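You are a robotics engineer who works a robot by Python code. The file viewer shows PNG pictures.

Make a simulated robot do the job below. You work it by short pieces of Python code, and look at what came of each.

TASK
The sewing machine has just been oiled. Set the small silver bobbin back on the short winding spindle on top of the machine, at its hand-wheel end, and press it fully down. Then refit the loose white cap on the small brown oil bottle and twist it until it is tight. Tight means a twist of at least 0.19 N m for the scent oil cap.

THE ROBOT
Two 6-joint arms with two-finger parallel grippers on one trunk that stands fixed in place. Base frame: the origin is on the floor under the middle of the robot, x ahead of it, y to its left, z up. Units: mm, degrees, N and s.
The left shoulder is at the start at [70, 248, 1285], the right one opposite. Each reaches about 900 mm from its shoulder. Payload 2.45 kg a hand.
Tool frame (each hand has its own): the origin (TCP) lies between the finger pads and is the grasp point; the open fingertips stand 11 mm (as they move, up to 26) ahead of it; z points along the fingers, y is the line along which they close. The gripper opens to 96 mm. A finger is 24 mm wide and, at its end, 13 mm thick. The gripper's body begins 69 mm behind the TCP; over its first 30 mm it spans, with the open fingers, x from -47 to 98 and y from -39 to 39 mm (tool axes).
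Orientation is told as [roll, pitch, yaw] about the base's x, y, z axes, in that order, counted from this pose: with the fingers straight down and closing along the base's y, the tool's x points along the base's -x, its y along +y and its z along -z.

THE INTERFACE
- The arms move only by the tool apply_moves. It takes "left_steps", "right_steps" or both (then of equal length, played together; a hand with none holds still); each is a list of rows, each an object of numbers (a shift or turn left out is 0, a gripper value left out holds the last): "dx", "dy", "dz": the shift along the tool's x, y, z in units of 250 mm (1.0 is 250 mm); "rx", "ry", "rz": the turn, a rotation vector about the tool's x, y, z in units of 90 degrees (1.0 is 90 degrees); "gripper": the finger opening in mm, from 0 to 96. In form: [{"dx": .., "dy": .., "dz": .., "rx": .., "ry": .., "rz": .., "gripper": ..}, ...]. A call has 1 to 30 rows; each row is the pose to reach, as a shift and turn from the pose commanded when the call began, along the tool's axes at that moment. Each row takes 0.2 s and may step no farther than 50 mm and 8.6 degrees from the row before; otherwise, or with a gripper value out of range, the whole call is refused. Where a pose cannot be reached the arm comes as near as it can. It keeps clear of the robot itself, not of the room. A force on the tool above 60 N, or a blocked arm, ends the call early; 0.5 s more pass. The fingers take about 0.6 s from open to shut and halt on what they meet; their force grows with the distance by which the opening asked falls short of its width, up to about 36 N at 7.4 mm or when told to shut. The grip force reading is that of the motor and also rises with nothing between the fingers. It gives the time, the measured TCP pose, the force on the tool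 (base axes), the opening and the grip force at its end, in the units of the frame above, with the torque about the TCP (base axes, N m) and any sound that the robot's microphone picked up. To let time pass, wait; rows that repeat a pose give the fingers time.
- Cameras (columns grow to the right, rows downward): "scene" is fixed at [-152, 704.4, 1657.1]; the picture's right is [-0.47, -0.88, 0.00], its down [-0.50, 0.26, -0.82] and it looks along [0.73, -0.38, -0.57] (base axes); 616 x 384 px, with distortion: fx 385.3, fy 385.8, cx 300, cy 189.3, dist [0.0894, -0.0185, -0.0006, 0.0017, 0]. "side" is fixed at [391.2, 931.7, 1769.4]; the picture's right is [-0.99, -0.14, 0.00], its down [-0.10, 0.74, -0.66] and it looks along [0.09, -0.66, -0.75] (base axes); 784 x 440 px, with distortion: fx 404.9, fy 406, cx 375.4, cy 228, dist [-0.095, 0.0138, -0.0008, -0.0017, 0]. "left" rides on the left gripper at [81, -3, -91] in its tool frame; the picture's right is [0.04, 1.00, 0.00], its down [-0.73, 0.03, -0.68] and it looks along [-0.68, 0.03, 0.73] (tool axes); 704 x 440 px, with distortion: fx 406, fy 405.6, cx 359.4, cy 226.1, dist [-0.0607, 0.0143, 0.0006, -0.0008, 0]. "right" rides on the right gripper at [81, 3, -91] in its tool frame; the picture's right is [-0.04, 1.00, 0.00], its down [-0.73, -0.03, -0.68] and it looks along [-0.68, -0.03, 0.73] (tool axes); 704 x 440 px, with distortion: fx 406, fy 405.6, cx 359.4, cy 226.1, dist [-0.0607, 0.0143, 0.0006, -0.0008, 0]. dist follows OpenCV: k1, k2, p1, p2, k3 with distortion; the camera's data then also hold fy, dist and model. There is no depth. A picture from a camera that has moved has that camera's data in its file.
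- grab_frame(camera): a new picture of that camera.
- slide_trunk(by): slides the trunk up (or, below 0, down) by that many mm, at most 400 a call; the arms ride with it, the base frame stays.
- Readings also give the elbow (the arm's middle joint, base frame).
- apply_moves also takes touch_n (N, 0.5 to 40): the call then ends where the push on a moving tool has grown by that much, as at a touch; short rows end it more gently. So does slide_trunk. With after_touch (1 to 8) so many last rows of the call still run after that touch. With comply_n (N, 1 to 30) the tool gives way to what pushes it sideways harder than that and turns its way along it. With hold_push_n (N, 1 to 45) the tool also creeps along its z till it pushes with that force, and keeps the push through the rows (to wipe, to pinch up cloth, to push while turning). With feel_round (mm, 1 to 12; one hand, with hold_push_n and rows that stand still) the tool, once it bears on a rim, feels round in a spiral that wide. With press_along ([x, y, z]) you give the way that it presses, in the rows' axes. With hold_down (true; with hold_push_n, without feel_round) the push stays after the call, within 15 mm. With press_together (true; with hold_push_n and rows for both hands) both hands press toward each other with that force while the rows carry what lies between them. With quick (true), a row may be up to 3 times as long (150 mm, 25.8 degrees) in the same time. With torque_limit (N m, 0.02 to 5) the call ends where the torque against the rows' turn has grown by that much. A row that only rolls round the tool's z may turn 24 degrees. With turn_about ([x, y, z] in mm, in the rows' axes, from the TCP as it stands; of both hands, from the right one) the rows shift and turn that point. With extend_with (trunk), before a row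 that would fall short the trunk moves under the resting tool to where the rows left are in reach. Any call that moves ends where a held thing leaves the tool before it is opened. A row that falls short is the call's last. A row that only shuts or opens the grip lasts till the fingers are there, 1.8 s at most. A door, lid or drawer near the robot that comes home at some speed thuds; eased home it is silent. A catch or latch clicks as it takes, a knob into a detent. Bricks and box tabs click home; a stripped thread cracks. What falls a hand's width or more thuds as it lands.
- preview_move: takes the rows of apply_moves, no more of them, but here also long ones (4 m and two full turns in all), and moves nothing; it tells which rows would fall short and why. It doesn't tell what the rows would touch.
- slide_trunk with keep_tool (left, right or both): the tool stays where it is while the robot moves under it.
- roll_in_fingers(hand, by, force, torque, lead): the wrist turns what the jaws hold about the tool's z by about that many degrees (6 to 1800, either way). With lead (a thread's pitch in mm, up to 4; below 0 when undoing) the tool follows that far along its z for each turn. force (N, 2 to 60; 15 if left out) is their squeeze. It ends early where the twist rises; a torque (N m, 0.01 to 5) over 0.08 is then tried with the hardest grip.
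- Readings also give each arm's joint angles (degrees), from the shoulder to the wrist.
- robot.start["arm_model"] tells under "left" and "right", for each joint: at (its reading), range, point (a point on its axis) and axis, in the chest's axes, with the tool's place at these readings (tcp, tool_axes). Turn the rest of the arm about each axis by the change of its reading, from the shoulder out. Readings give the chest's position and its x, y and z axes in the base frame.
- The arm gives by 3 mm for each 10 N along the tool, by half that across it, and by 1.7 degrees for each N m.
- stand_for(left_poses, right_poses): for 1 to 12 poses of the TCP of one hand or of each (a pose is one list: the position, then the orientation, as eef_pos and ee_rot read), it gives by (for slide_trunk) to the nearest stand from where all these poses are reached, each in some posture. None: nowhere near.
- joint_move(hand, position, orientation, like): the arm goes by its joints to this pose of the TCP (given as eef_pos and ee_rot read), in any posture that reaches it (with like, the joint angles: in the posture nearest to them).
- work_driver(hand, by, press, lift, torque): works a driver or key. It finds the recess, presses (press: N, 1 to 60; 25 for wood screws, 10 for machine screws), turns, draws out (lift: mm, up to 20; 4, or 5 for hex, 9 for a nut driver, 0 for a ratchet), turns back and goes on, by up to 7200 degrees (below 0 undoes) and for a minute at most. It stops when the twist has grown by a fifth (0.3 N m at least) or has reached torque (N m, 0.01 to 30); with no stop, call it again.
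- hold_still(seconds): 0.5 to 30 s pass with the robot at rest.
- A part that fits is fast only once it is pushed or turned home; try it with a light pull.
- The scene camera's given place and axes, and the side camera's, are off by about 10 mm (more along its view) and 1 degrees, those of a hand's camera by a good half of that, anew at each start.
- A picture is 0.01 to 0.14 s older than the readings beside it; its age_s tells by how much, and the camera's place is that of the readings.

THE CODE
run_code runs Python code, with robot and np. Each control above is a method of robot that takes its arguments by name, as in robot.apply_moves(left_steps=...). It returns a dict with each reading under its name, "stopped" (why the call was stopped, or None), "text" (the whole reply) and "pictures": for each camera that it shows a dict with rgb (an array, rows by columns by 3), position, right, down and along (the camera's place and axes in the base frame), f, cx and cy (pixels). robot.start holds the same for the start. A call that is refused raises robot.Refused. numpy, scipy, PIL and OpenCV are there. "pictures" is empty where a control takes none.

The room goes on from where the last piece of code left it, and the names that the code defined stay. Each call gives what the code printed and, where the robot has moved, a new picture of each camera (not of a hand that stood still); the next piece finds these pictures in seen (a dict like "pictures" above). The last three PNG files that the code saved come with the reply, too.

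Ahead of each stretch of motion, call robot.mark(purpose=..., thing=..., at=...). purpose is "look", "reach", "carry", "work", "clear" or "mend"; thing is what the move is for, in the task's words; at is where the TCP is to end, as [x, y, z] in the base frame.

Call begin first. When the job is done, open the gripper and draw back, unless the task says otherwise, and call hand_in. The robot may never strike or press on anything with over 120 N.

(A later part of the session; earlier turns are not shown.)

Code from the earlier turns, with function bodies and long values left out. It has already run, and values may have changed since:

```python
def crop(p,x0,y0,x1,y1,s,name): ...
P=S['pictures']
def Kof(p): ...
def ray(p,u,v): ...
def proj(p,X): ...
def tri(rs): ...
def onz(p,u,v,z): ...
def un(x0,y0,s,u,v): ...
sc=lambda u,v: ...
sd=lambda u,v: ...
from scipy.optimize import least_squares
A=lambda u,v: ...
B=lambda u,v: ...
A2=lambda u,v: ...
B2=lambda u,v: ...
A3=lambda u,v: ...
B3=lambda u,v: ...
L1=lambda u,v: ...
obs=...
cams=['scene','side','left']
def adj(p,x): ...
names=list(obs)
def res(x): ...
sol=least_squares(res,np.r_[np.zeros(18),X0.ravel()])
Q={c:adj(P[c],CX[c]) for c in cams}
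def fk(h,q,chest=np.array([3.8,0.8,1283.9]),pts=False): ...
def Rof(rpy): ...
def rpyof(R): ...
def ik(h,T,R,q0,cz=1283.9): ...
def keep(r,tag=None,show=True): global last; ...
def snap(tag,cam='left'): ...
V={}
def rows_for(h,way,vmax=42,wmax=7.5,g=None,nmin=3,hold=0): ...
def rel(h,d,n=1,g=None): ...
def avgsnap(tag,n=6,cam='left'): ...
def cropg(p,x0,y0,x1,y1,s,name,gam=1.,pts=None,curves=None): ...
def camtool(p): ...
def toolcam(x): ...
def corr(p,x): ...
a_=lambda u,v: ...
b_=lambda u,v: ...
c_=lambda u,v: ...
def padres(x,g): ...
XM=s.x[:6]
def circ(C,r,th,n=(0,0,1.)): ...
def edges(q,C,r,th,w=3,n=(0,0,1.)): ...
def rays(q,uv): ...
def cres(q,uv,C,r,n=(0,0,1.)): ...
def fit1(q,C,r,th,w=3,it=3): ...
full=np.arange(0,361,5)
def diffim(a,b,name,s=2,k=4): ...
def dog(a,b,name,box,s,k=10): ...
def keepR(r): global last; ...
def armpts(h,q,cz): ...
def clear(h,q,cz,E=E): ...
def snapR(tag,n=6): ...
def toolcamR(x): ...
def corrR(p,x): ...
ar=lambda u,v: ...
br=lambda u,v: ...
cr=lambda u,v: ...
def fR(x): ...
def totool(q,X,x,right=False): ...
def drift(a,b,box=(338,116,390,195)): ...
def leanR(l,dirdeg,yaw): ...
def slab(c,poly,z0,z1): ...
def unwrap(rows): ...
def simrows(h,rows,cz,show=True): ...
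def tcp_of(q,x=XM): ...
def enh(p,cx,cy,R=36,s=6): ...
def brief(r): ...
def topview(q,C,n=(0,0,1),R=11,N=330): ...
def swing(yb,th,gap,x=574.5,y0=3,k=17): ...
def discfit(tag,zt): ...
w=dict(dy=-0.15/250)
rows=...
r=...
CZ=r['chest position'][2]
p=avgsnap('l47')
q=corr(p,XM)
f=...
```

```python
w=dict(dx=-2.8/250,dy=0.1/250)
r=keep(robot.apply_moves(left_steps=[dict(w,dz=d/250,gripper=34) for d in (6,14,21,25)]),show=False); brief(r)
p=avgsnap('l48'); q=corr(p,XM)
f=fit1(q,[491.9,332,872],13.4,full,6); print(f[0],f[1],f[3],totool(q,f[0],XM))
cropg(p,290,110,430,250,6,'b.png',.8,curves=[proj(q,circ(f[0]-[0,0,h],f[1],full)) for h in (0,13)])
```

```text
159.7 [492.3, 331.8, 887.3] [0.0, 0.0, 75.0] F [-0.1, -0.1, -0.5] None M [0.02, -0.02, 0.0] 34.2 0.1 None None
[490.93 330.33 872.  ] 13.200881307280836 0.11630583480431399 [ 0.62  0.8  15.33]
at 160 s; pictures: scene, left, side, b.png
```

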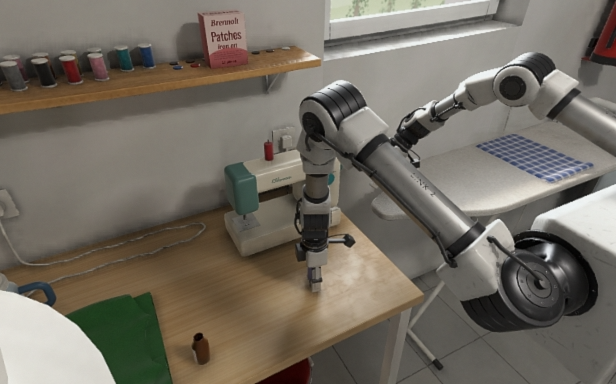

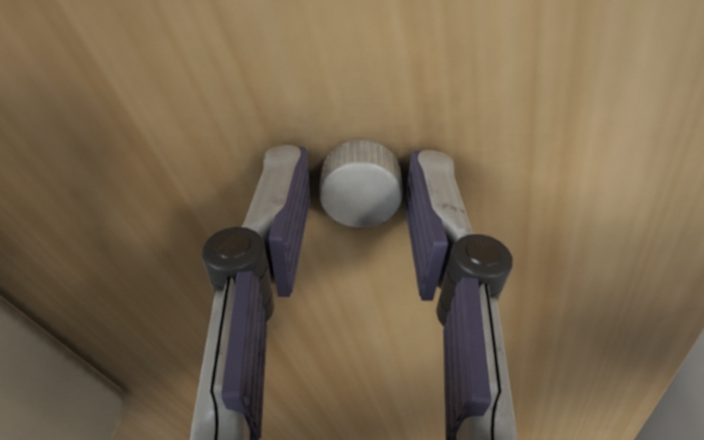

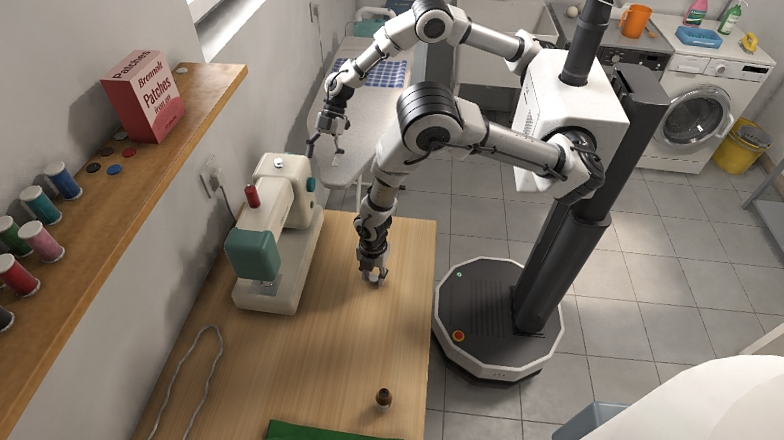

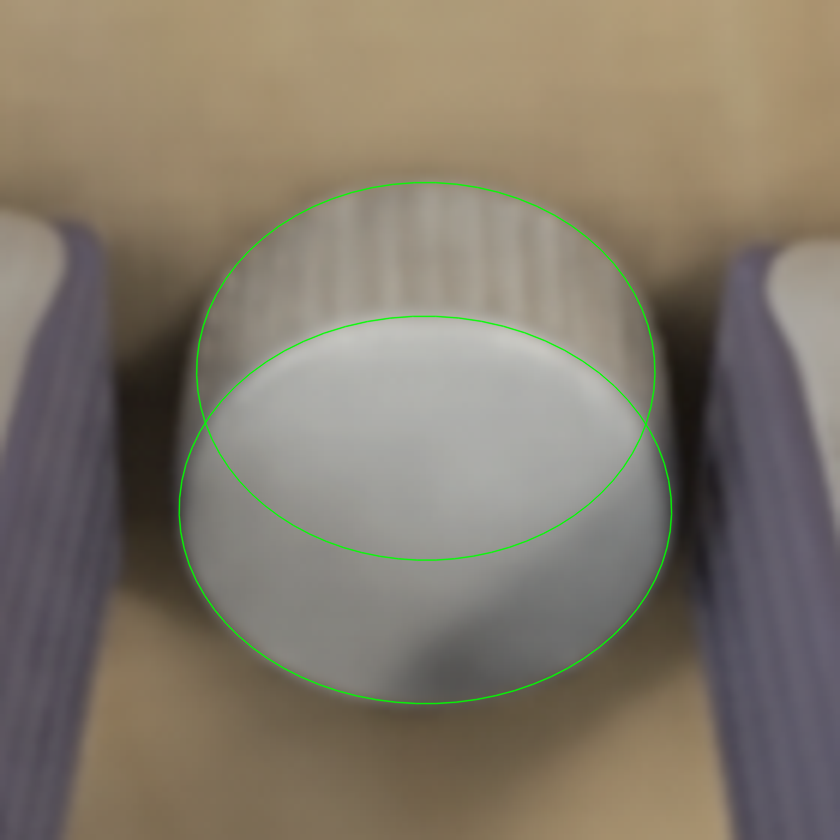

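```python
w=dict(dx=0.7/250,dy=0.6/250)
r=keep(robot.apply_moves(left_steps=[dict(w,gripper=30),dict(w,gripper=22.5),dict(w)]),show=False); brief(r)
p=avgsnap('l49'); cropg(p,290,110,430,250,5,'a.png',.8)
if 25<r['left_width']<29:
    robot.mark(purpose='carry',thing='loose white cap',at=[421,656,958])
    rows=rows_for('left',[([490,340,925],[0,0,80]),([465,470,1000],[0,0,115]),([440,575,1005],[0,0,140])],vmax=32,wmax=7)
    pv=robot.preview_move(left_steps=rows)['text'];print(pv,len(rows))
    if 'every row' in pv: r=keep(robot.apply_moves(left_steps=rows))
p=avgsnap('l50'); q=corr(p,XM); uv=proj(q,[[421,656,937],[421,656,859]]); print(uv)
c=uv.mean(0).astype(int); cropg(p,max(0,c[0]-90),max(0,c[1]-90),min(704,c[0]+90),min(440,c[1]+90),6,'b.png',.6)
```

```text
161.0 [492.0, 331.9, 887.6] [-0.3, 0.0, 74.9] F [-0.1, 0.5, -0.3] [-0.52, 0.44, -0.14] M [-0.03, 0.01, 0.01] 27.5 18.4 None None
every row is in reach 12
t: 164.0
left_eef_pos: [437.0, 575.2, 1006.8]
left_ee_rot: [-0.2, -0.1, 140.3]
left_contact_force: [-0.9, 1.4, 0.3]
left_moment: [-0.01, -0.02, 0.0]
left_width: 27.5
left_finger_force: 17.3
left_joint angles: [160.4, 69.5, 0.0, 101.3, -74.1, -66.6, 152.0]
left_elbow: [145.8, 600.3, 1332.3]
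left joints allow a turn about the tool's z of: [320.0, -20.0]
trunk travel left (down, up): [-700.0, 140.0]
chest position: [5.0, 2.1, 1216.7]
[[257.72 228.29]
 [280.27 149.42]]
at 164 s; pictures: scene, left, side, a.png, b.png
```

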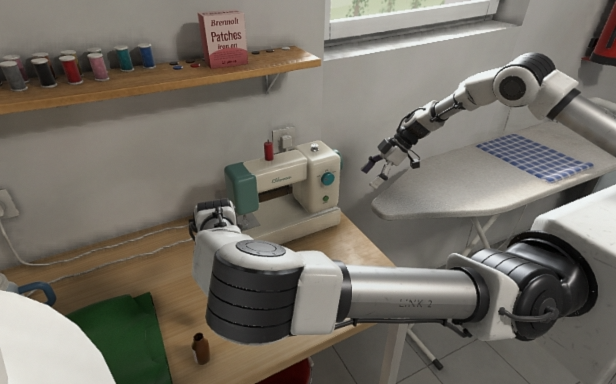

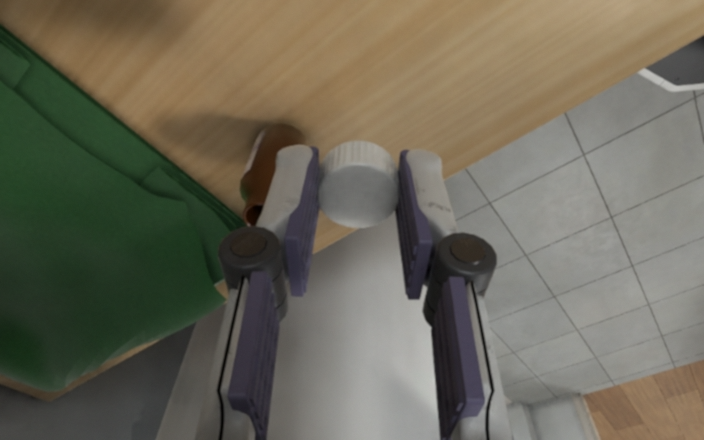

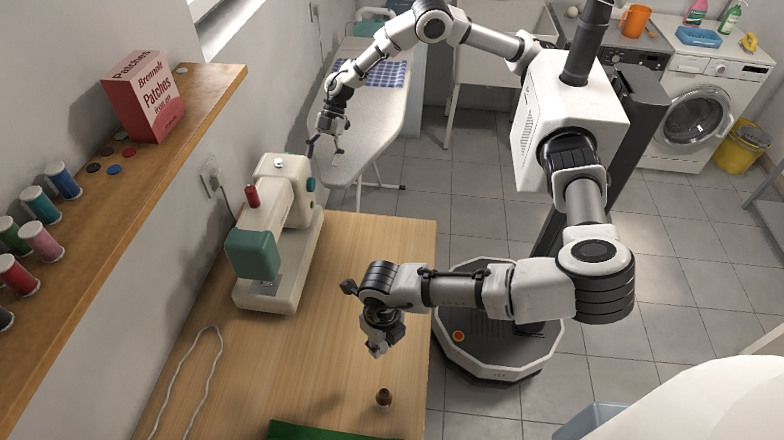

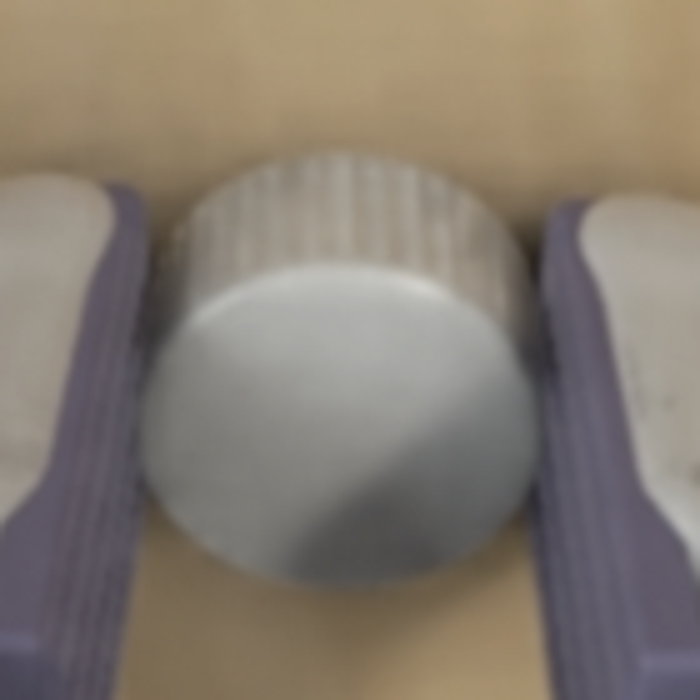

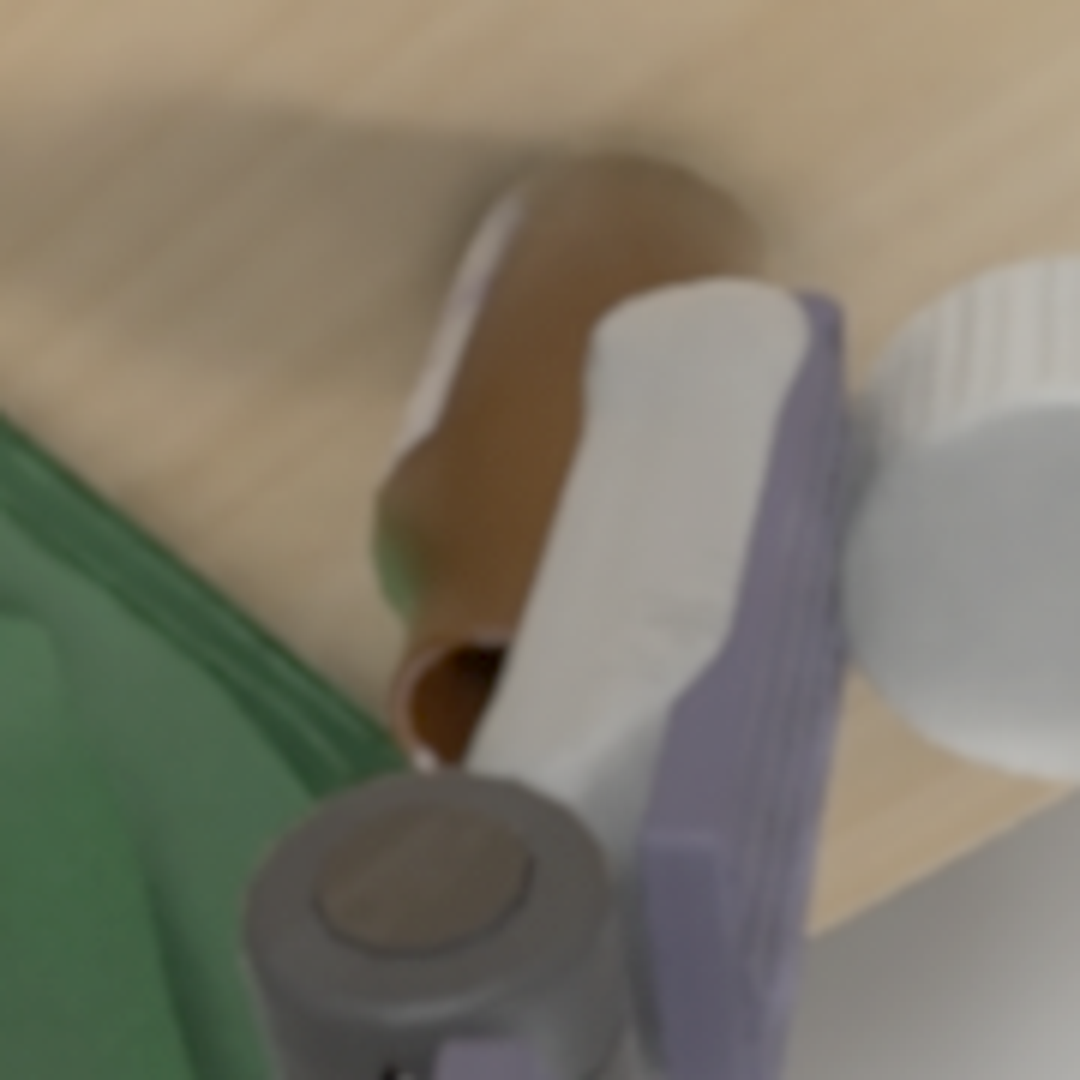

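```python
fixed={'bobbin':[521,289.3,870.5],'cap':[491.3,331,872.3],'disc':[750,189.5,1114],'tip':[750,189.5,1127]}
q50=corr(V['l50'],XM); U=lambda u,v:un(c[0]-90,c[1]-90,6,u,v)
def res2(x):
    X=x[18:].reshape(-1,3); r=list(res(x))
    for n,v in fixed.items(): r+=list((X[names.index(n)]-v)/0.8)
    r+=[(X[names.index('corner')][2]-859)/.8,(X[names.index('corner')][1]-92.5)/1.]
    r+=list((proj(q50,X[names.index('btop')])[0]-U(487,712))/2.)
    return np.array(r)
sol2=least_squares(res2,sol.x); Q={cn:adj(P[cn],sol2.x[6*i:6*i+6]) for i,cn in enumerate(cams)}
BT=sol2.x[18:].reshape(-1,3)[names.index('btop')]; print(sol2.cost,BT)
pts=np.array([onz(q50,*U(u,v),859.5) for u,v in((523,182),(560,162),(620,155),(680,170),(730,202),(762,245))]); print(pts)
s=least_squares(lambda x:np.linalg.norm(pts[:,:2]-x[:2],axis=1)-x[2],[421,652,18]); print(s.x)
cropg(q50,c[0]-90,c[1]-90,c[0]+90,c[1]+90,6,'b.png',.6,curves=[proj(q50,circ(BT,11.3,full)),proj(q50,circ([BT[0],BT[1],859],18,full)),proj(q50,circ([BT[0],BT[1],915],18,full))])
```

```text
13.784203747586266 [423.69 652.53 932.6 ]
[[438.87 652.23 859.5 ]
 [438.13 647.34 859.5 ]
 [434.8  641.65 859.5 ]
 [429.6  637.79 859.5 ]
 [423.51 636.17 859.5 ]
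 [417.49 637.01 859.5 ]]
[422.62 652.45  16.28]
at 164 s; pictures: b.png
```

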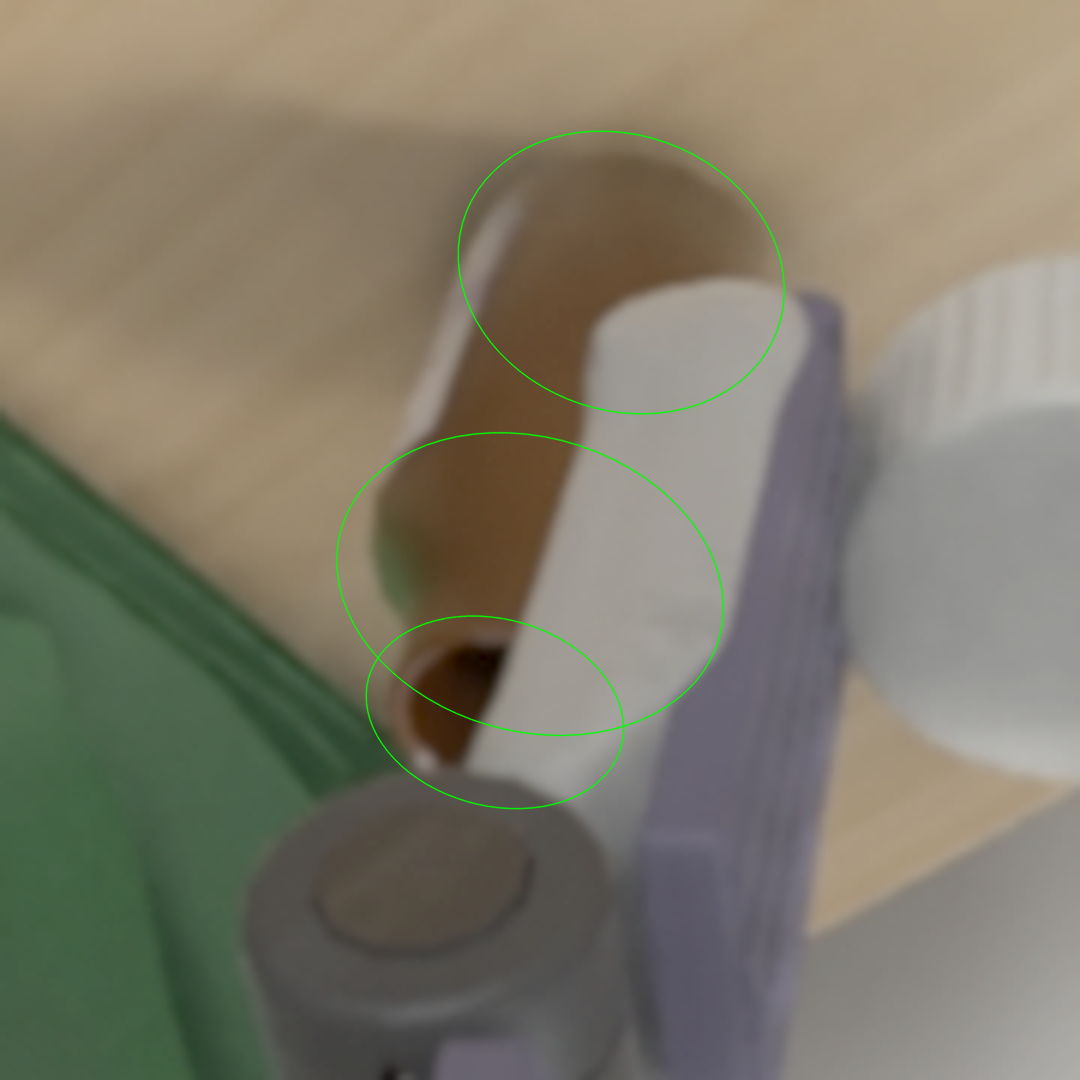

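```python
rows=rows_for('left',[([423.5,652.5,998],[0,0,161])],vmax=25,wmax=7)
pv=robot.preview_move(left_steps=rows)['text'];print(pv,len(rows))
if 'every row' in pv: r=keep(robot.apply_moves(left_steps=rows))
p=avgsnap('l51'); q=corr(p,XM); print(tcp_of(q)[0])
cropg(q,290,50,430,190,7,'b.png',.6)
```

```text
every row is in reach 5
t: 166.1
left_eef_pos: [425.7, 651.2, 998.4]
left_ee_rot: [0.3, 0.0, 160.9]
left_contact_force: [-0.2, -0.8, -1.5]
left_moment: [0.01, 0.02, 0.02]
left_width: 27.5
left_finger_force: 17.6
left_joint angles: [165.5, 78.8, 0.0, 89.6, -78.5, -75.5, 160.4]
left_elbow: [117.4, 617.5, 1279.0]
left joints allow a turn about the tool's z of: [330.0, -10.0]
trunk travel left (down, up): [-700.0, 140.0]
chest position: [3.4, 2.9, 1217.1]
[425.85 652.55 997.99]
at 166 s; pictures: scene, left, side, b.png
```

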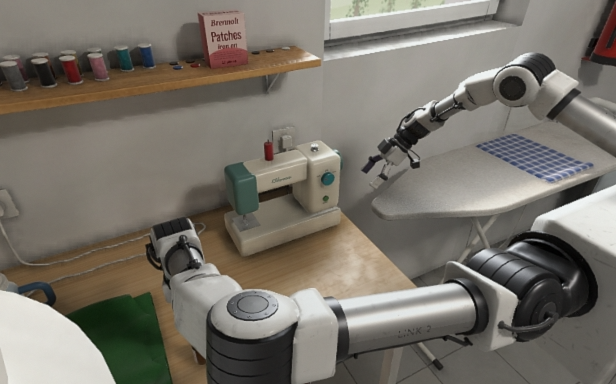

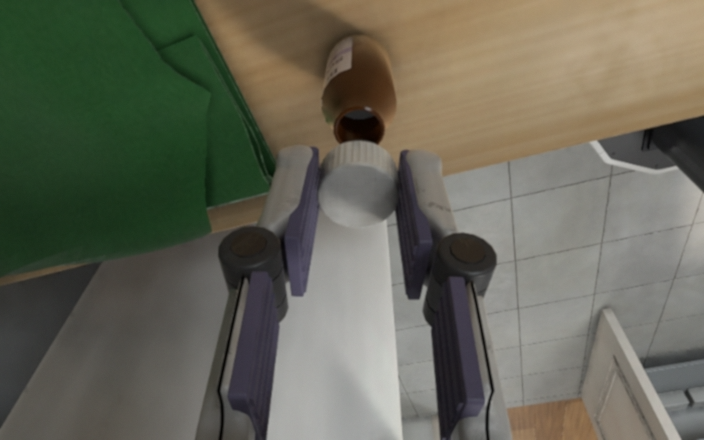

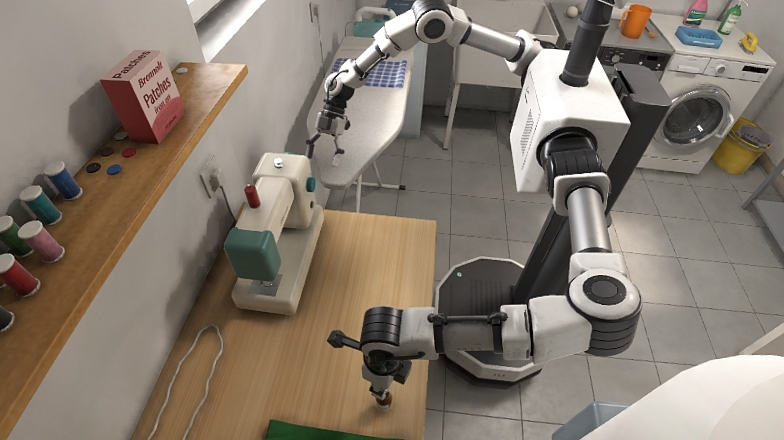

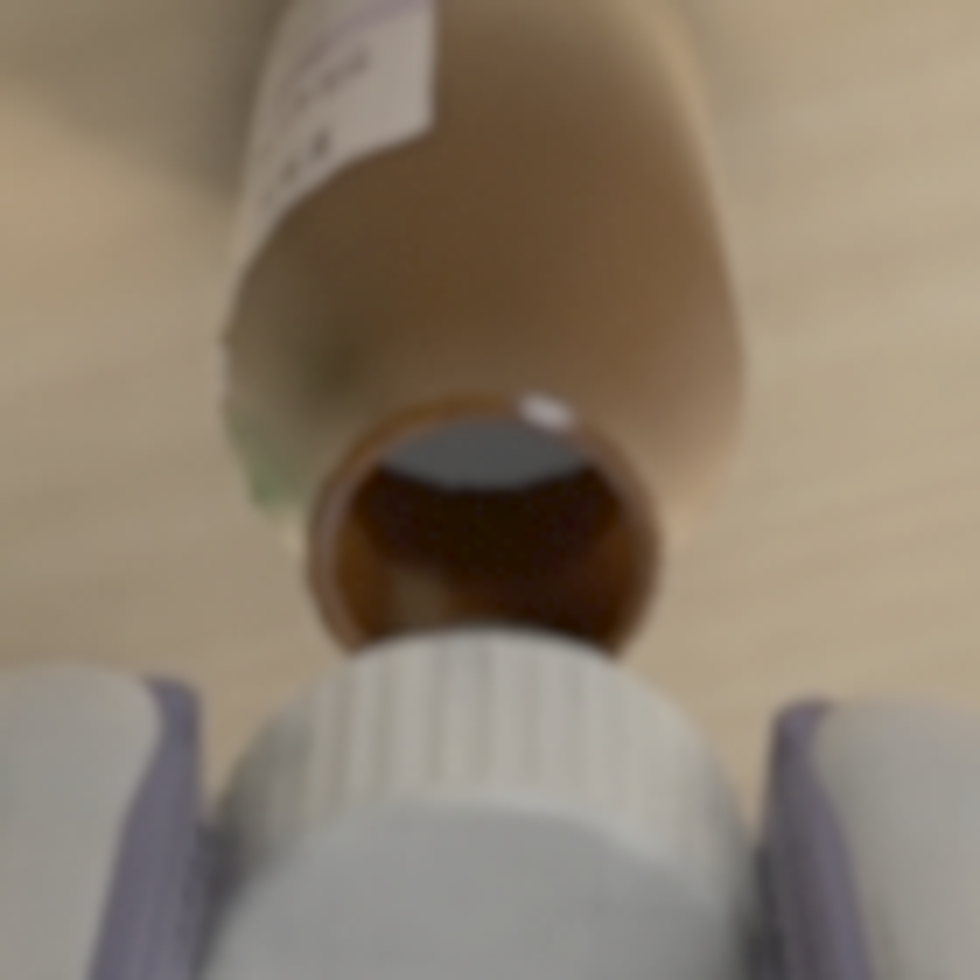

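```python
q51=q; U1=lambda u,v:un(290,50,7,u,v)
in51=np.array([U1(*a) for a in((339,560),(345,510),(372,468),(425,428),(488,417),(545,430),(600,467),(630,515),(639,565),(625,625),(352,625))])
in50=np.array([U(*a) for a in((410,712),(418,680),(445,655),(480,646),(505,648),(420,740),(440,760))])
f=fit1(q51,onz(q51,*U1(488,557),932.5),9.0,np.arange(-130,95,7),1.5); print(f[0],f[1],f[3])
s=least_squares(lambda x:np.r_[cres(q51,in51,x[:3],x[3]),cres(q50,in50,x[:3],x[3])],[423,652,932.5,9]); print('two views',s.x,np.std(s.fun),totool(q51,s.x[:3],XM))
for z in (930,932.5,935):
    s1=least_squares(lambda x:cres(q51,in51,[x[0],x[1],z],x[2]),[423,652,9]); print(z,s1.x,totool(q51,[s1.x[0],s1.x[1],z],XM))
print(tri([ray(q51,*proj(q51,[s1.x[0],s1.x[1],z])[0]),ray(Q['side'],*obs['btop']['side']),ray(Q['scene'],*obs['btop']['scene'])]))
tq=dict(toolcam(XM),rgb=V['l49']['rgb']); print('cap in tool',fit1(tq,[0,0,15.3],13.3,np.r_[np.arange(-60,61,6),np.arange(120,241,6)],3)[:2])
cropg(q51,300,20,420,140,8,'b.png',.6,curves=[proj(q51,circ([423,652.5,859.5],16.3,full))])
```

```text
[422.13 652.48 932.5 ] 9.785879501577767 0.2924213833918887
two views [421.41 653.24 930.74   9.2 ] 0.33374042751775573 [-4.41  0.41 67.24]
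930 [421.25 653.34   9.37] [-4.59  0.36 67.98]
932.5 [422.58 652.94   9.22] [-3.2   0.32 65.48]
935 [423.92 652.53   9.07] [-1.81  0.28 62.98]
(array([423.05, 652.62, 933.48]), [0.2, 0.5, 0.4])
cap in tool (array([ 0.48, -0.15, 15.3 ]), np.float64(13.225385782494488))
at 166 s; pictures: b.png
```

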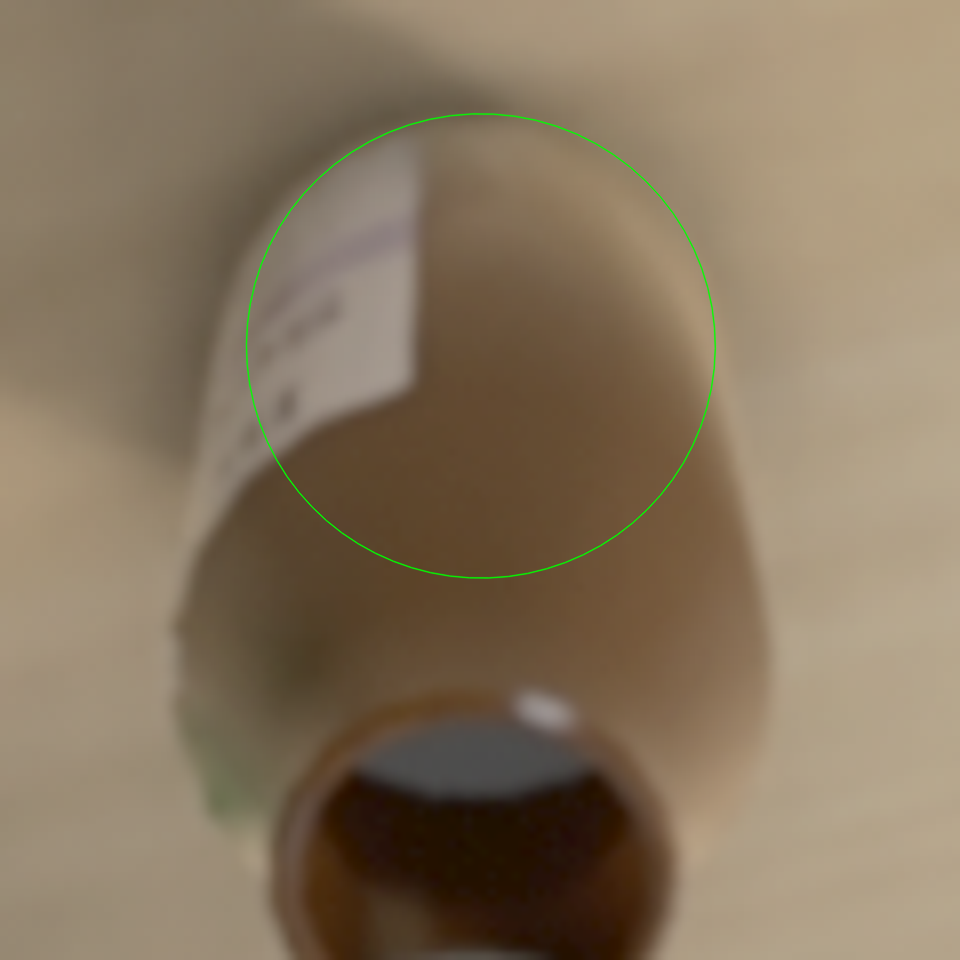

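```python
robot.mark(purpose='carry',thing='loose white cap',at=[422.5,652.8,953])
w=dict(dx=-3.8/250,dy=0.4/250)
r=keep(robot.apply_moves(left_steps=[dict(w,dz=d/250) for d in (8,19,27,30)]),show=False); brief(r)
p=avgsnap('l52'); q52=corr(p,XM); print(tcp_of(q52)[0])
# where is the bottle now, from the label's corner
lab=U1(433,128); o,d=ray(q51,*lab); Cb=np.array([422.3,653.0])
tt=np.linspace(150,260,2000); Xs=o+np.outer(tt,d); k=np.argmax(np.linalg.norm(Xs[:,:2]-Cb,axis=1)<17.2); LAB=Xs[k]; print('label corner',LAB,proj(q52,LAB))
cropg(q52,300,45,420,165,8,'b.png',.6,pts=proj(q52,LAB))
```

```text
167.2 [422.2, 651.7, 968.0] [0.0, 0.0, 160.8] F [1.2, -0.3, 1.1] None M [-0.03, -0.04, -0.02] 27.5 17.4 None None
[422.96 651.22 967.95]
label corner [439.42 651.35 906.88] [[345.57  91.7 ]]
at 167 s; pictures: scene, left, side, b.png
```

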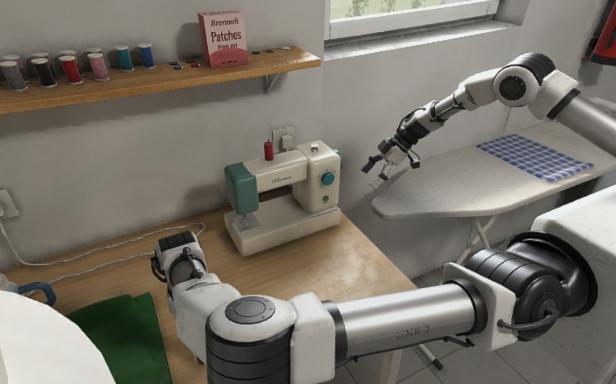

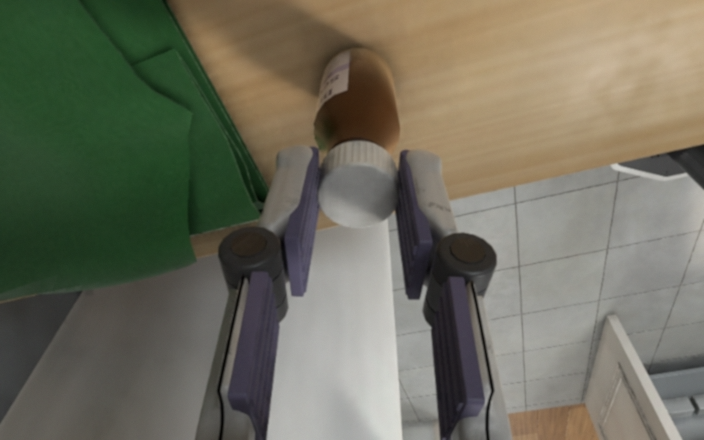

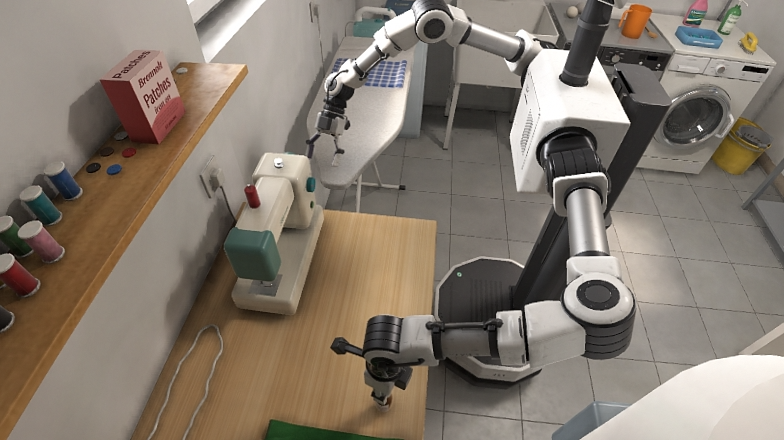

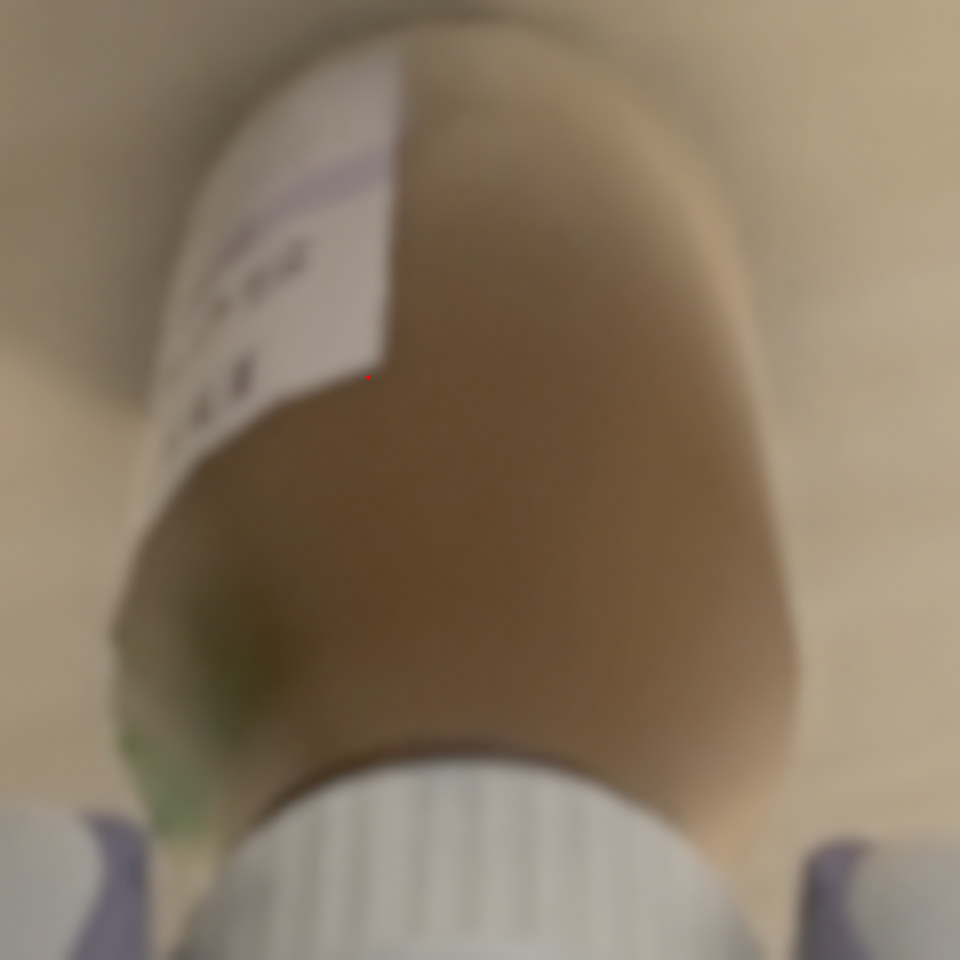

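```python
w=dict(dx=-0.7/250,dy=-0.55/250)
r=keep(robot.apply_moves(left_steps=[dict(w,dz=d/250) for d in (2,5,8,10,12,14,16,18,20,22)],touch_n=2.5))
p=avgsnap('l53'); q53=corr(p,XM); print(tcp_of(q53)[0])
cropg(q53,300,45,420,165,8,'b.png',.6,pts=proj(q53,LAB))
```

```text
t: 168.5
left_eef_pos: [421.5, 653.2, 961.8]
left_ee_rot: [0.0, 0.0, 160.8]
left_contact_force: [-0.2, 0.1, -0.4]
left_moment: [-0.01, -0.01, -0.05]
left_width: 27.5
left_finger_force: 18.2
left_joint angles: [160.3, 79.4, 0.0, 89.5, -79.3, -70.1, 160.3]
left_elbow: [123.4, 618.9, 1270.3]
left joints allow a turn about the tool's z of: [330.0, -10.0]
trunk travel left (down, up): [-701.0, 139.0]
chest position: [3.6, 2.6, 1217.1]
stopped in row 4 (left hand): the force on the tool changed by as much as was asked; the commanded pose now lies on the row's line, as far along as the tool got
[423.15 653.51 962.24]
at 169 s; pictures: scene, left, side, b.png
```

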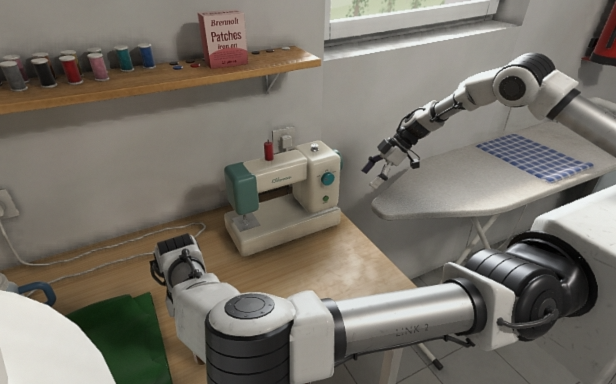

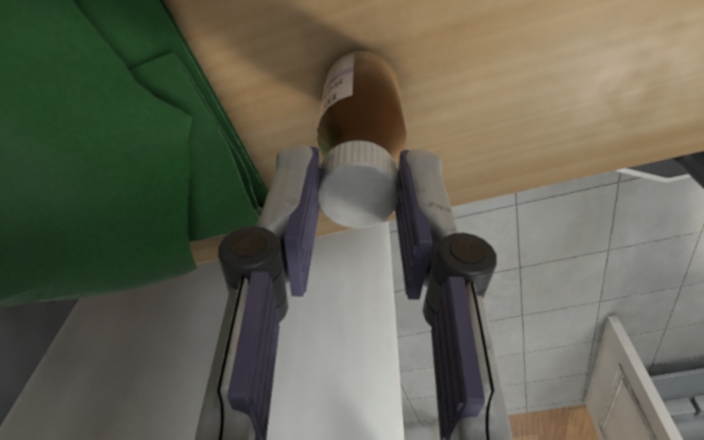

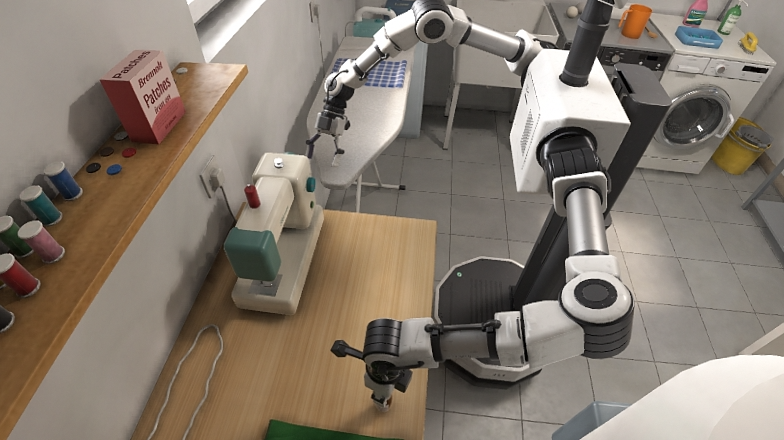

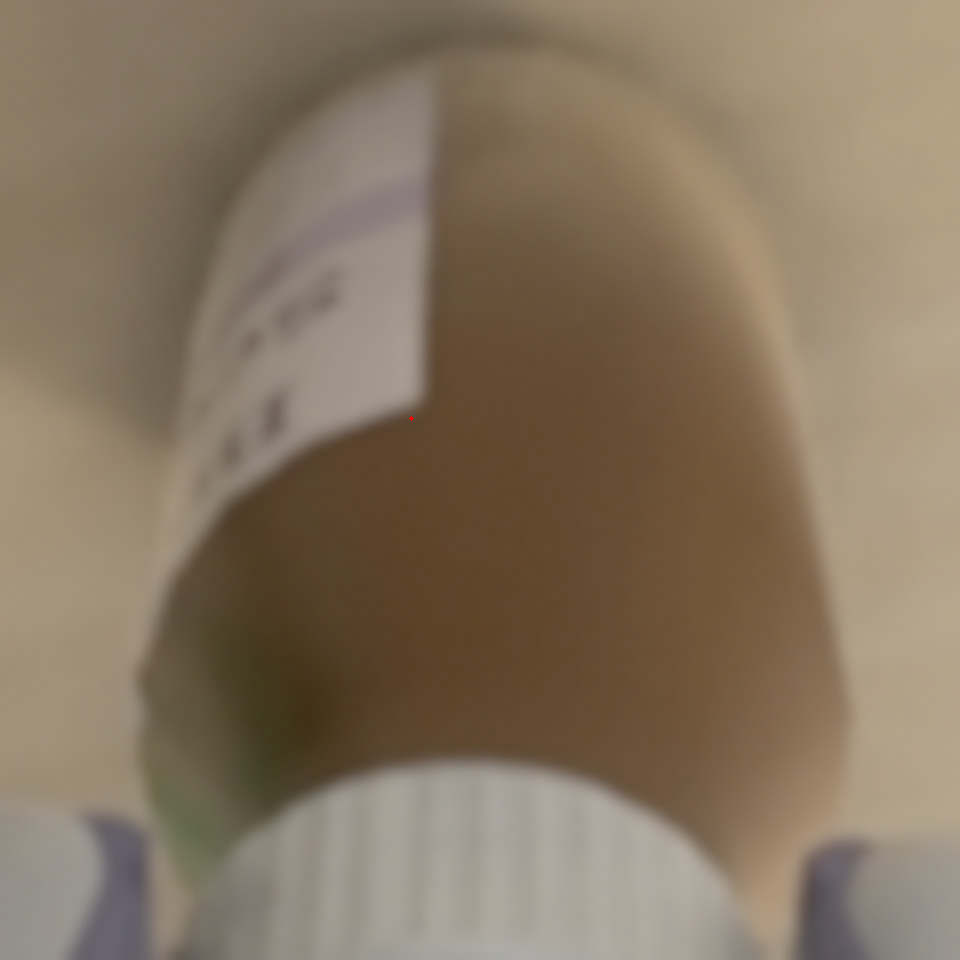

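```python
w=dict(dx=0/250,dy=1.2/250)
r=keep(robot.apply_moves(left_steps=[dict(w,dz=d/250) for d in (-0.3,1,3,5,7,9,11,13)],touch_n=3))
p=avgsnap('l54'); q54=corr(p,XM); print(tcp_of(q54)[0])
cropg(q54,300,45,420,165,8,'b.png',.6,pts=proj(q54,LAB)); cropg(avgsnap('s54',6,'side'),360,375,405,420,20,'c.png',.7)
```

```text
t: 169.8
left_eef_pos: [421.7, 652.0, 961.6]
left_ee_rot: [0.0, 0.0, 160.8]
left_contact_force: [-0.1, 0.3, 0.0]
left_moment: [0.0, -0.02, 0.0]
left_width: 27.5
left_finger_force: 18.0
left_joint angles: [160.4, 79.5, 0.0, 89.8, -79.6, -70.2, 160.7]
left_elbow: [123.4, 618.9, 1270.3]
left joints allow a turn about the tool's z of: [330.0, -10.0]
trunk travel left (down, up): [-701.0, 139.0]
chest position: [3.7, 3.0, 1217.1]
stopped in row 4 (left hand): the force on the tool changed by as much as was asked; the commanded pose now lies on the row's line, as far along as the tool got
[422.48 652.74 961.39]
at 170 s; pictures: scene, side, b.png, c.png
```

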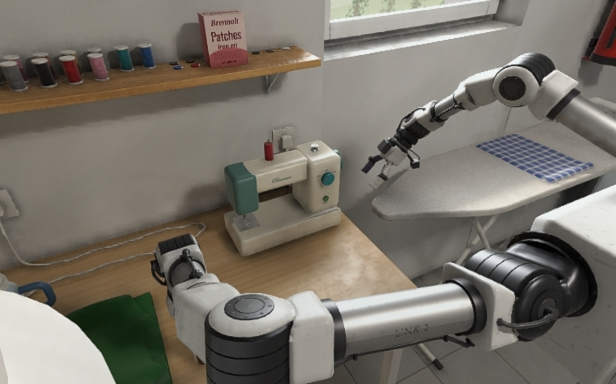

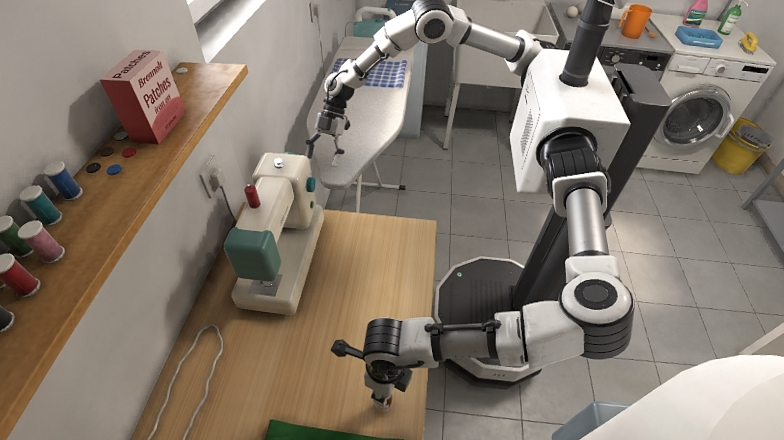

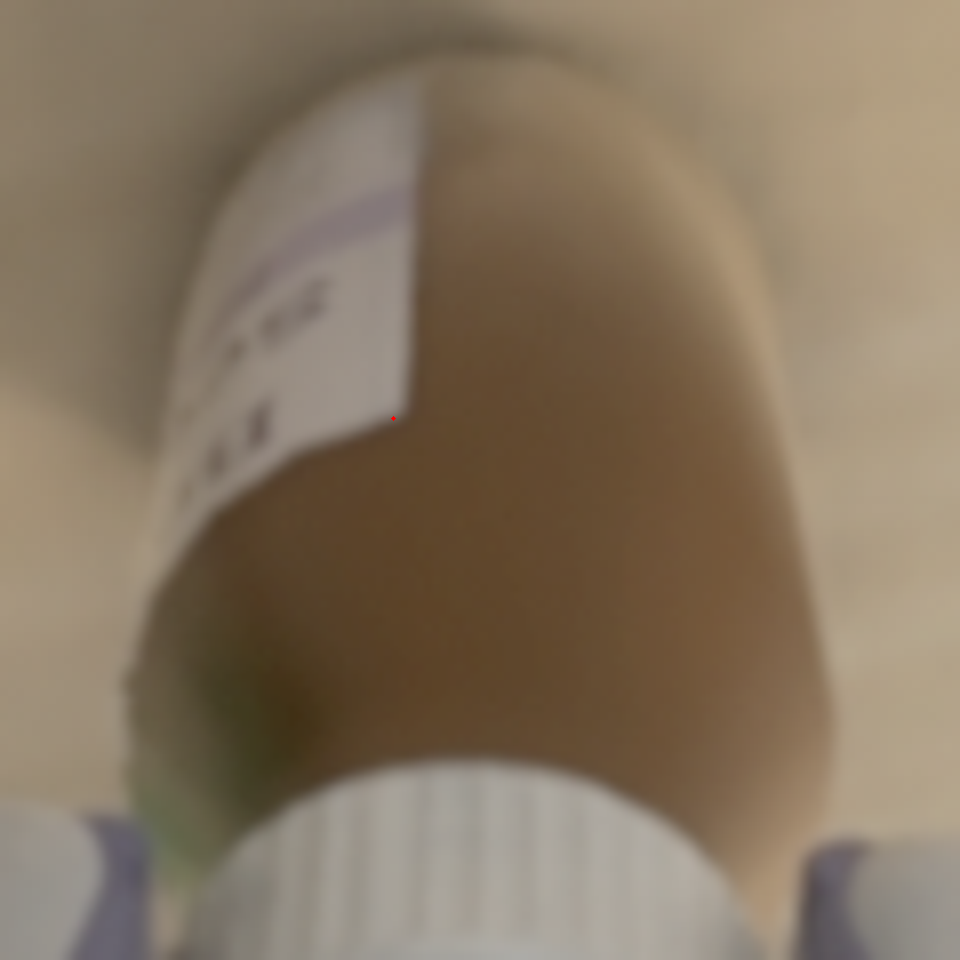

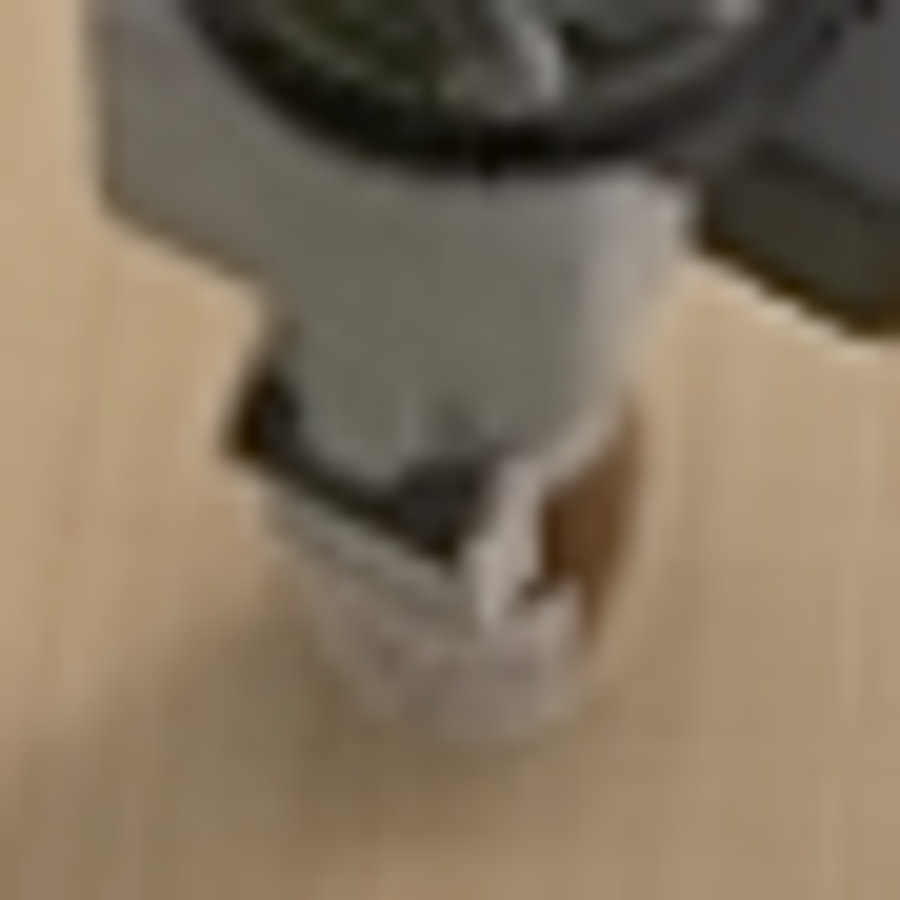

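```python
robot.mark(purpose='work',thing='white cap on the brown oil bottle',at=[422.5,652.8,958])
def turn(deg,step): 
    n=int(np.ceil(abs(deg)/step)); return [dict(rz=deg*(i+1)/n/90) for i in range(n)]
r=keep(robot.apply_moves(left_steps=[dict(rz=0.)]*2+turn(110,14),hold_push_n=7,torque_limit=0.15))
p=avgsnap('l55'); q=corr(p,XM); print(tcp_of(q)[0])
cropg(q,300,45,420,235,5,'b.png',.6,pts=proj(q,LAB)); cropg(avgsnap('s55',6,'side'),360,375,405,420,16,'c.png',.7); cropg(P['side'],360,375,405,420,16,'a.png',.7)
```

```text
t: 172.2
left_eef_pos: [421.6, 652.7, 953.9]
left_ee_rot: [-0.1, -0.3, 50.8]
left_contact_force: [-0.3, 1.0, 6.2]
left_moment: [0.03, -0.01, 0.02]
left_width: 27.5
left_finger_force: 17.8
left_joint angles: [157.6, 78.5, 0.0, 89.5, -78.6, -67.4, 50.4]
left_elbow: [125.7, 615.5, 1274.5]
left joints allow a turn about the tool's z of: [220.0, -120.0]
trunk travel left (down, up): [-701.0, 139.0]
chest position: [3.6, 1.9, 1215.9]
[422.54 650.26 952.75]
at 172 s; pictures: scene, left, side, b.png, c.png, a.png
```

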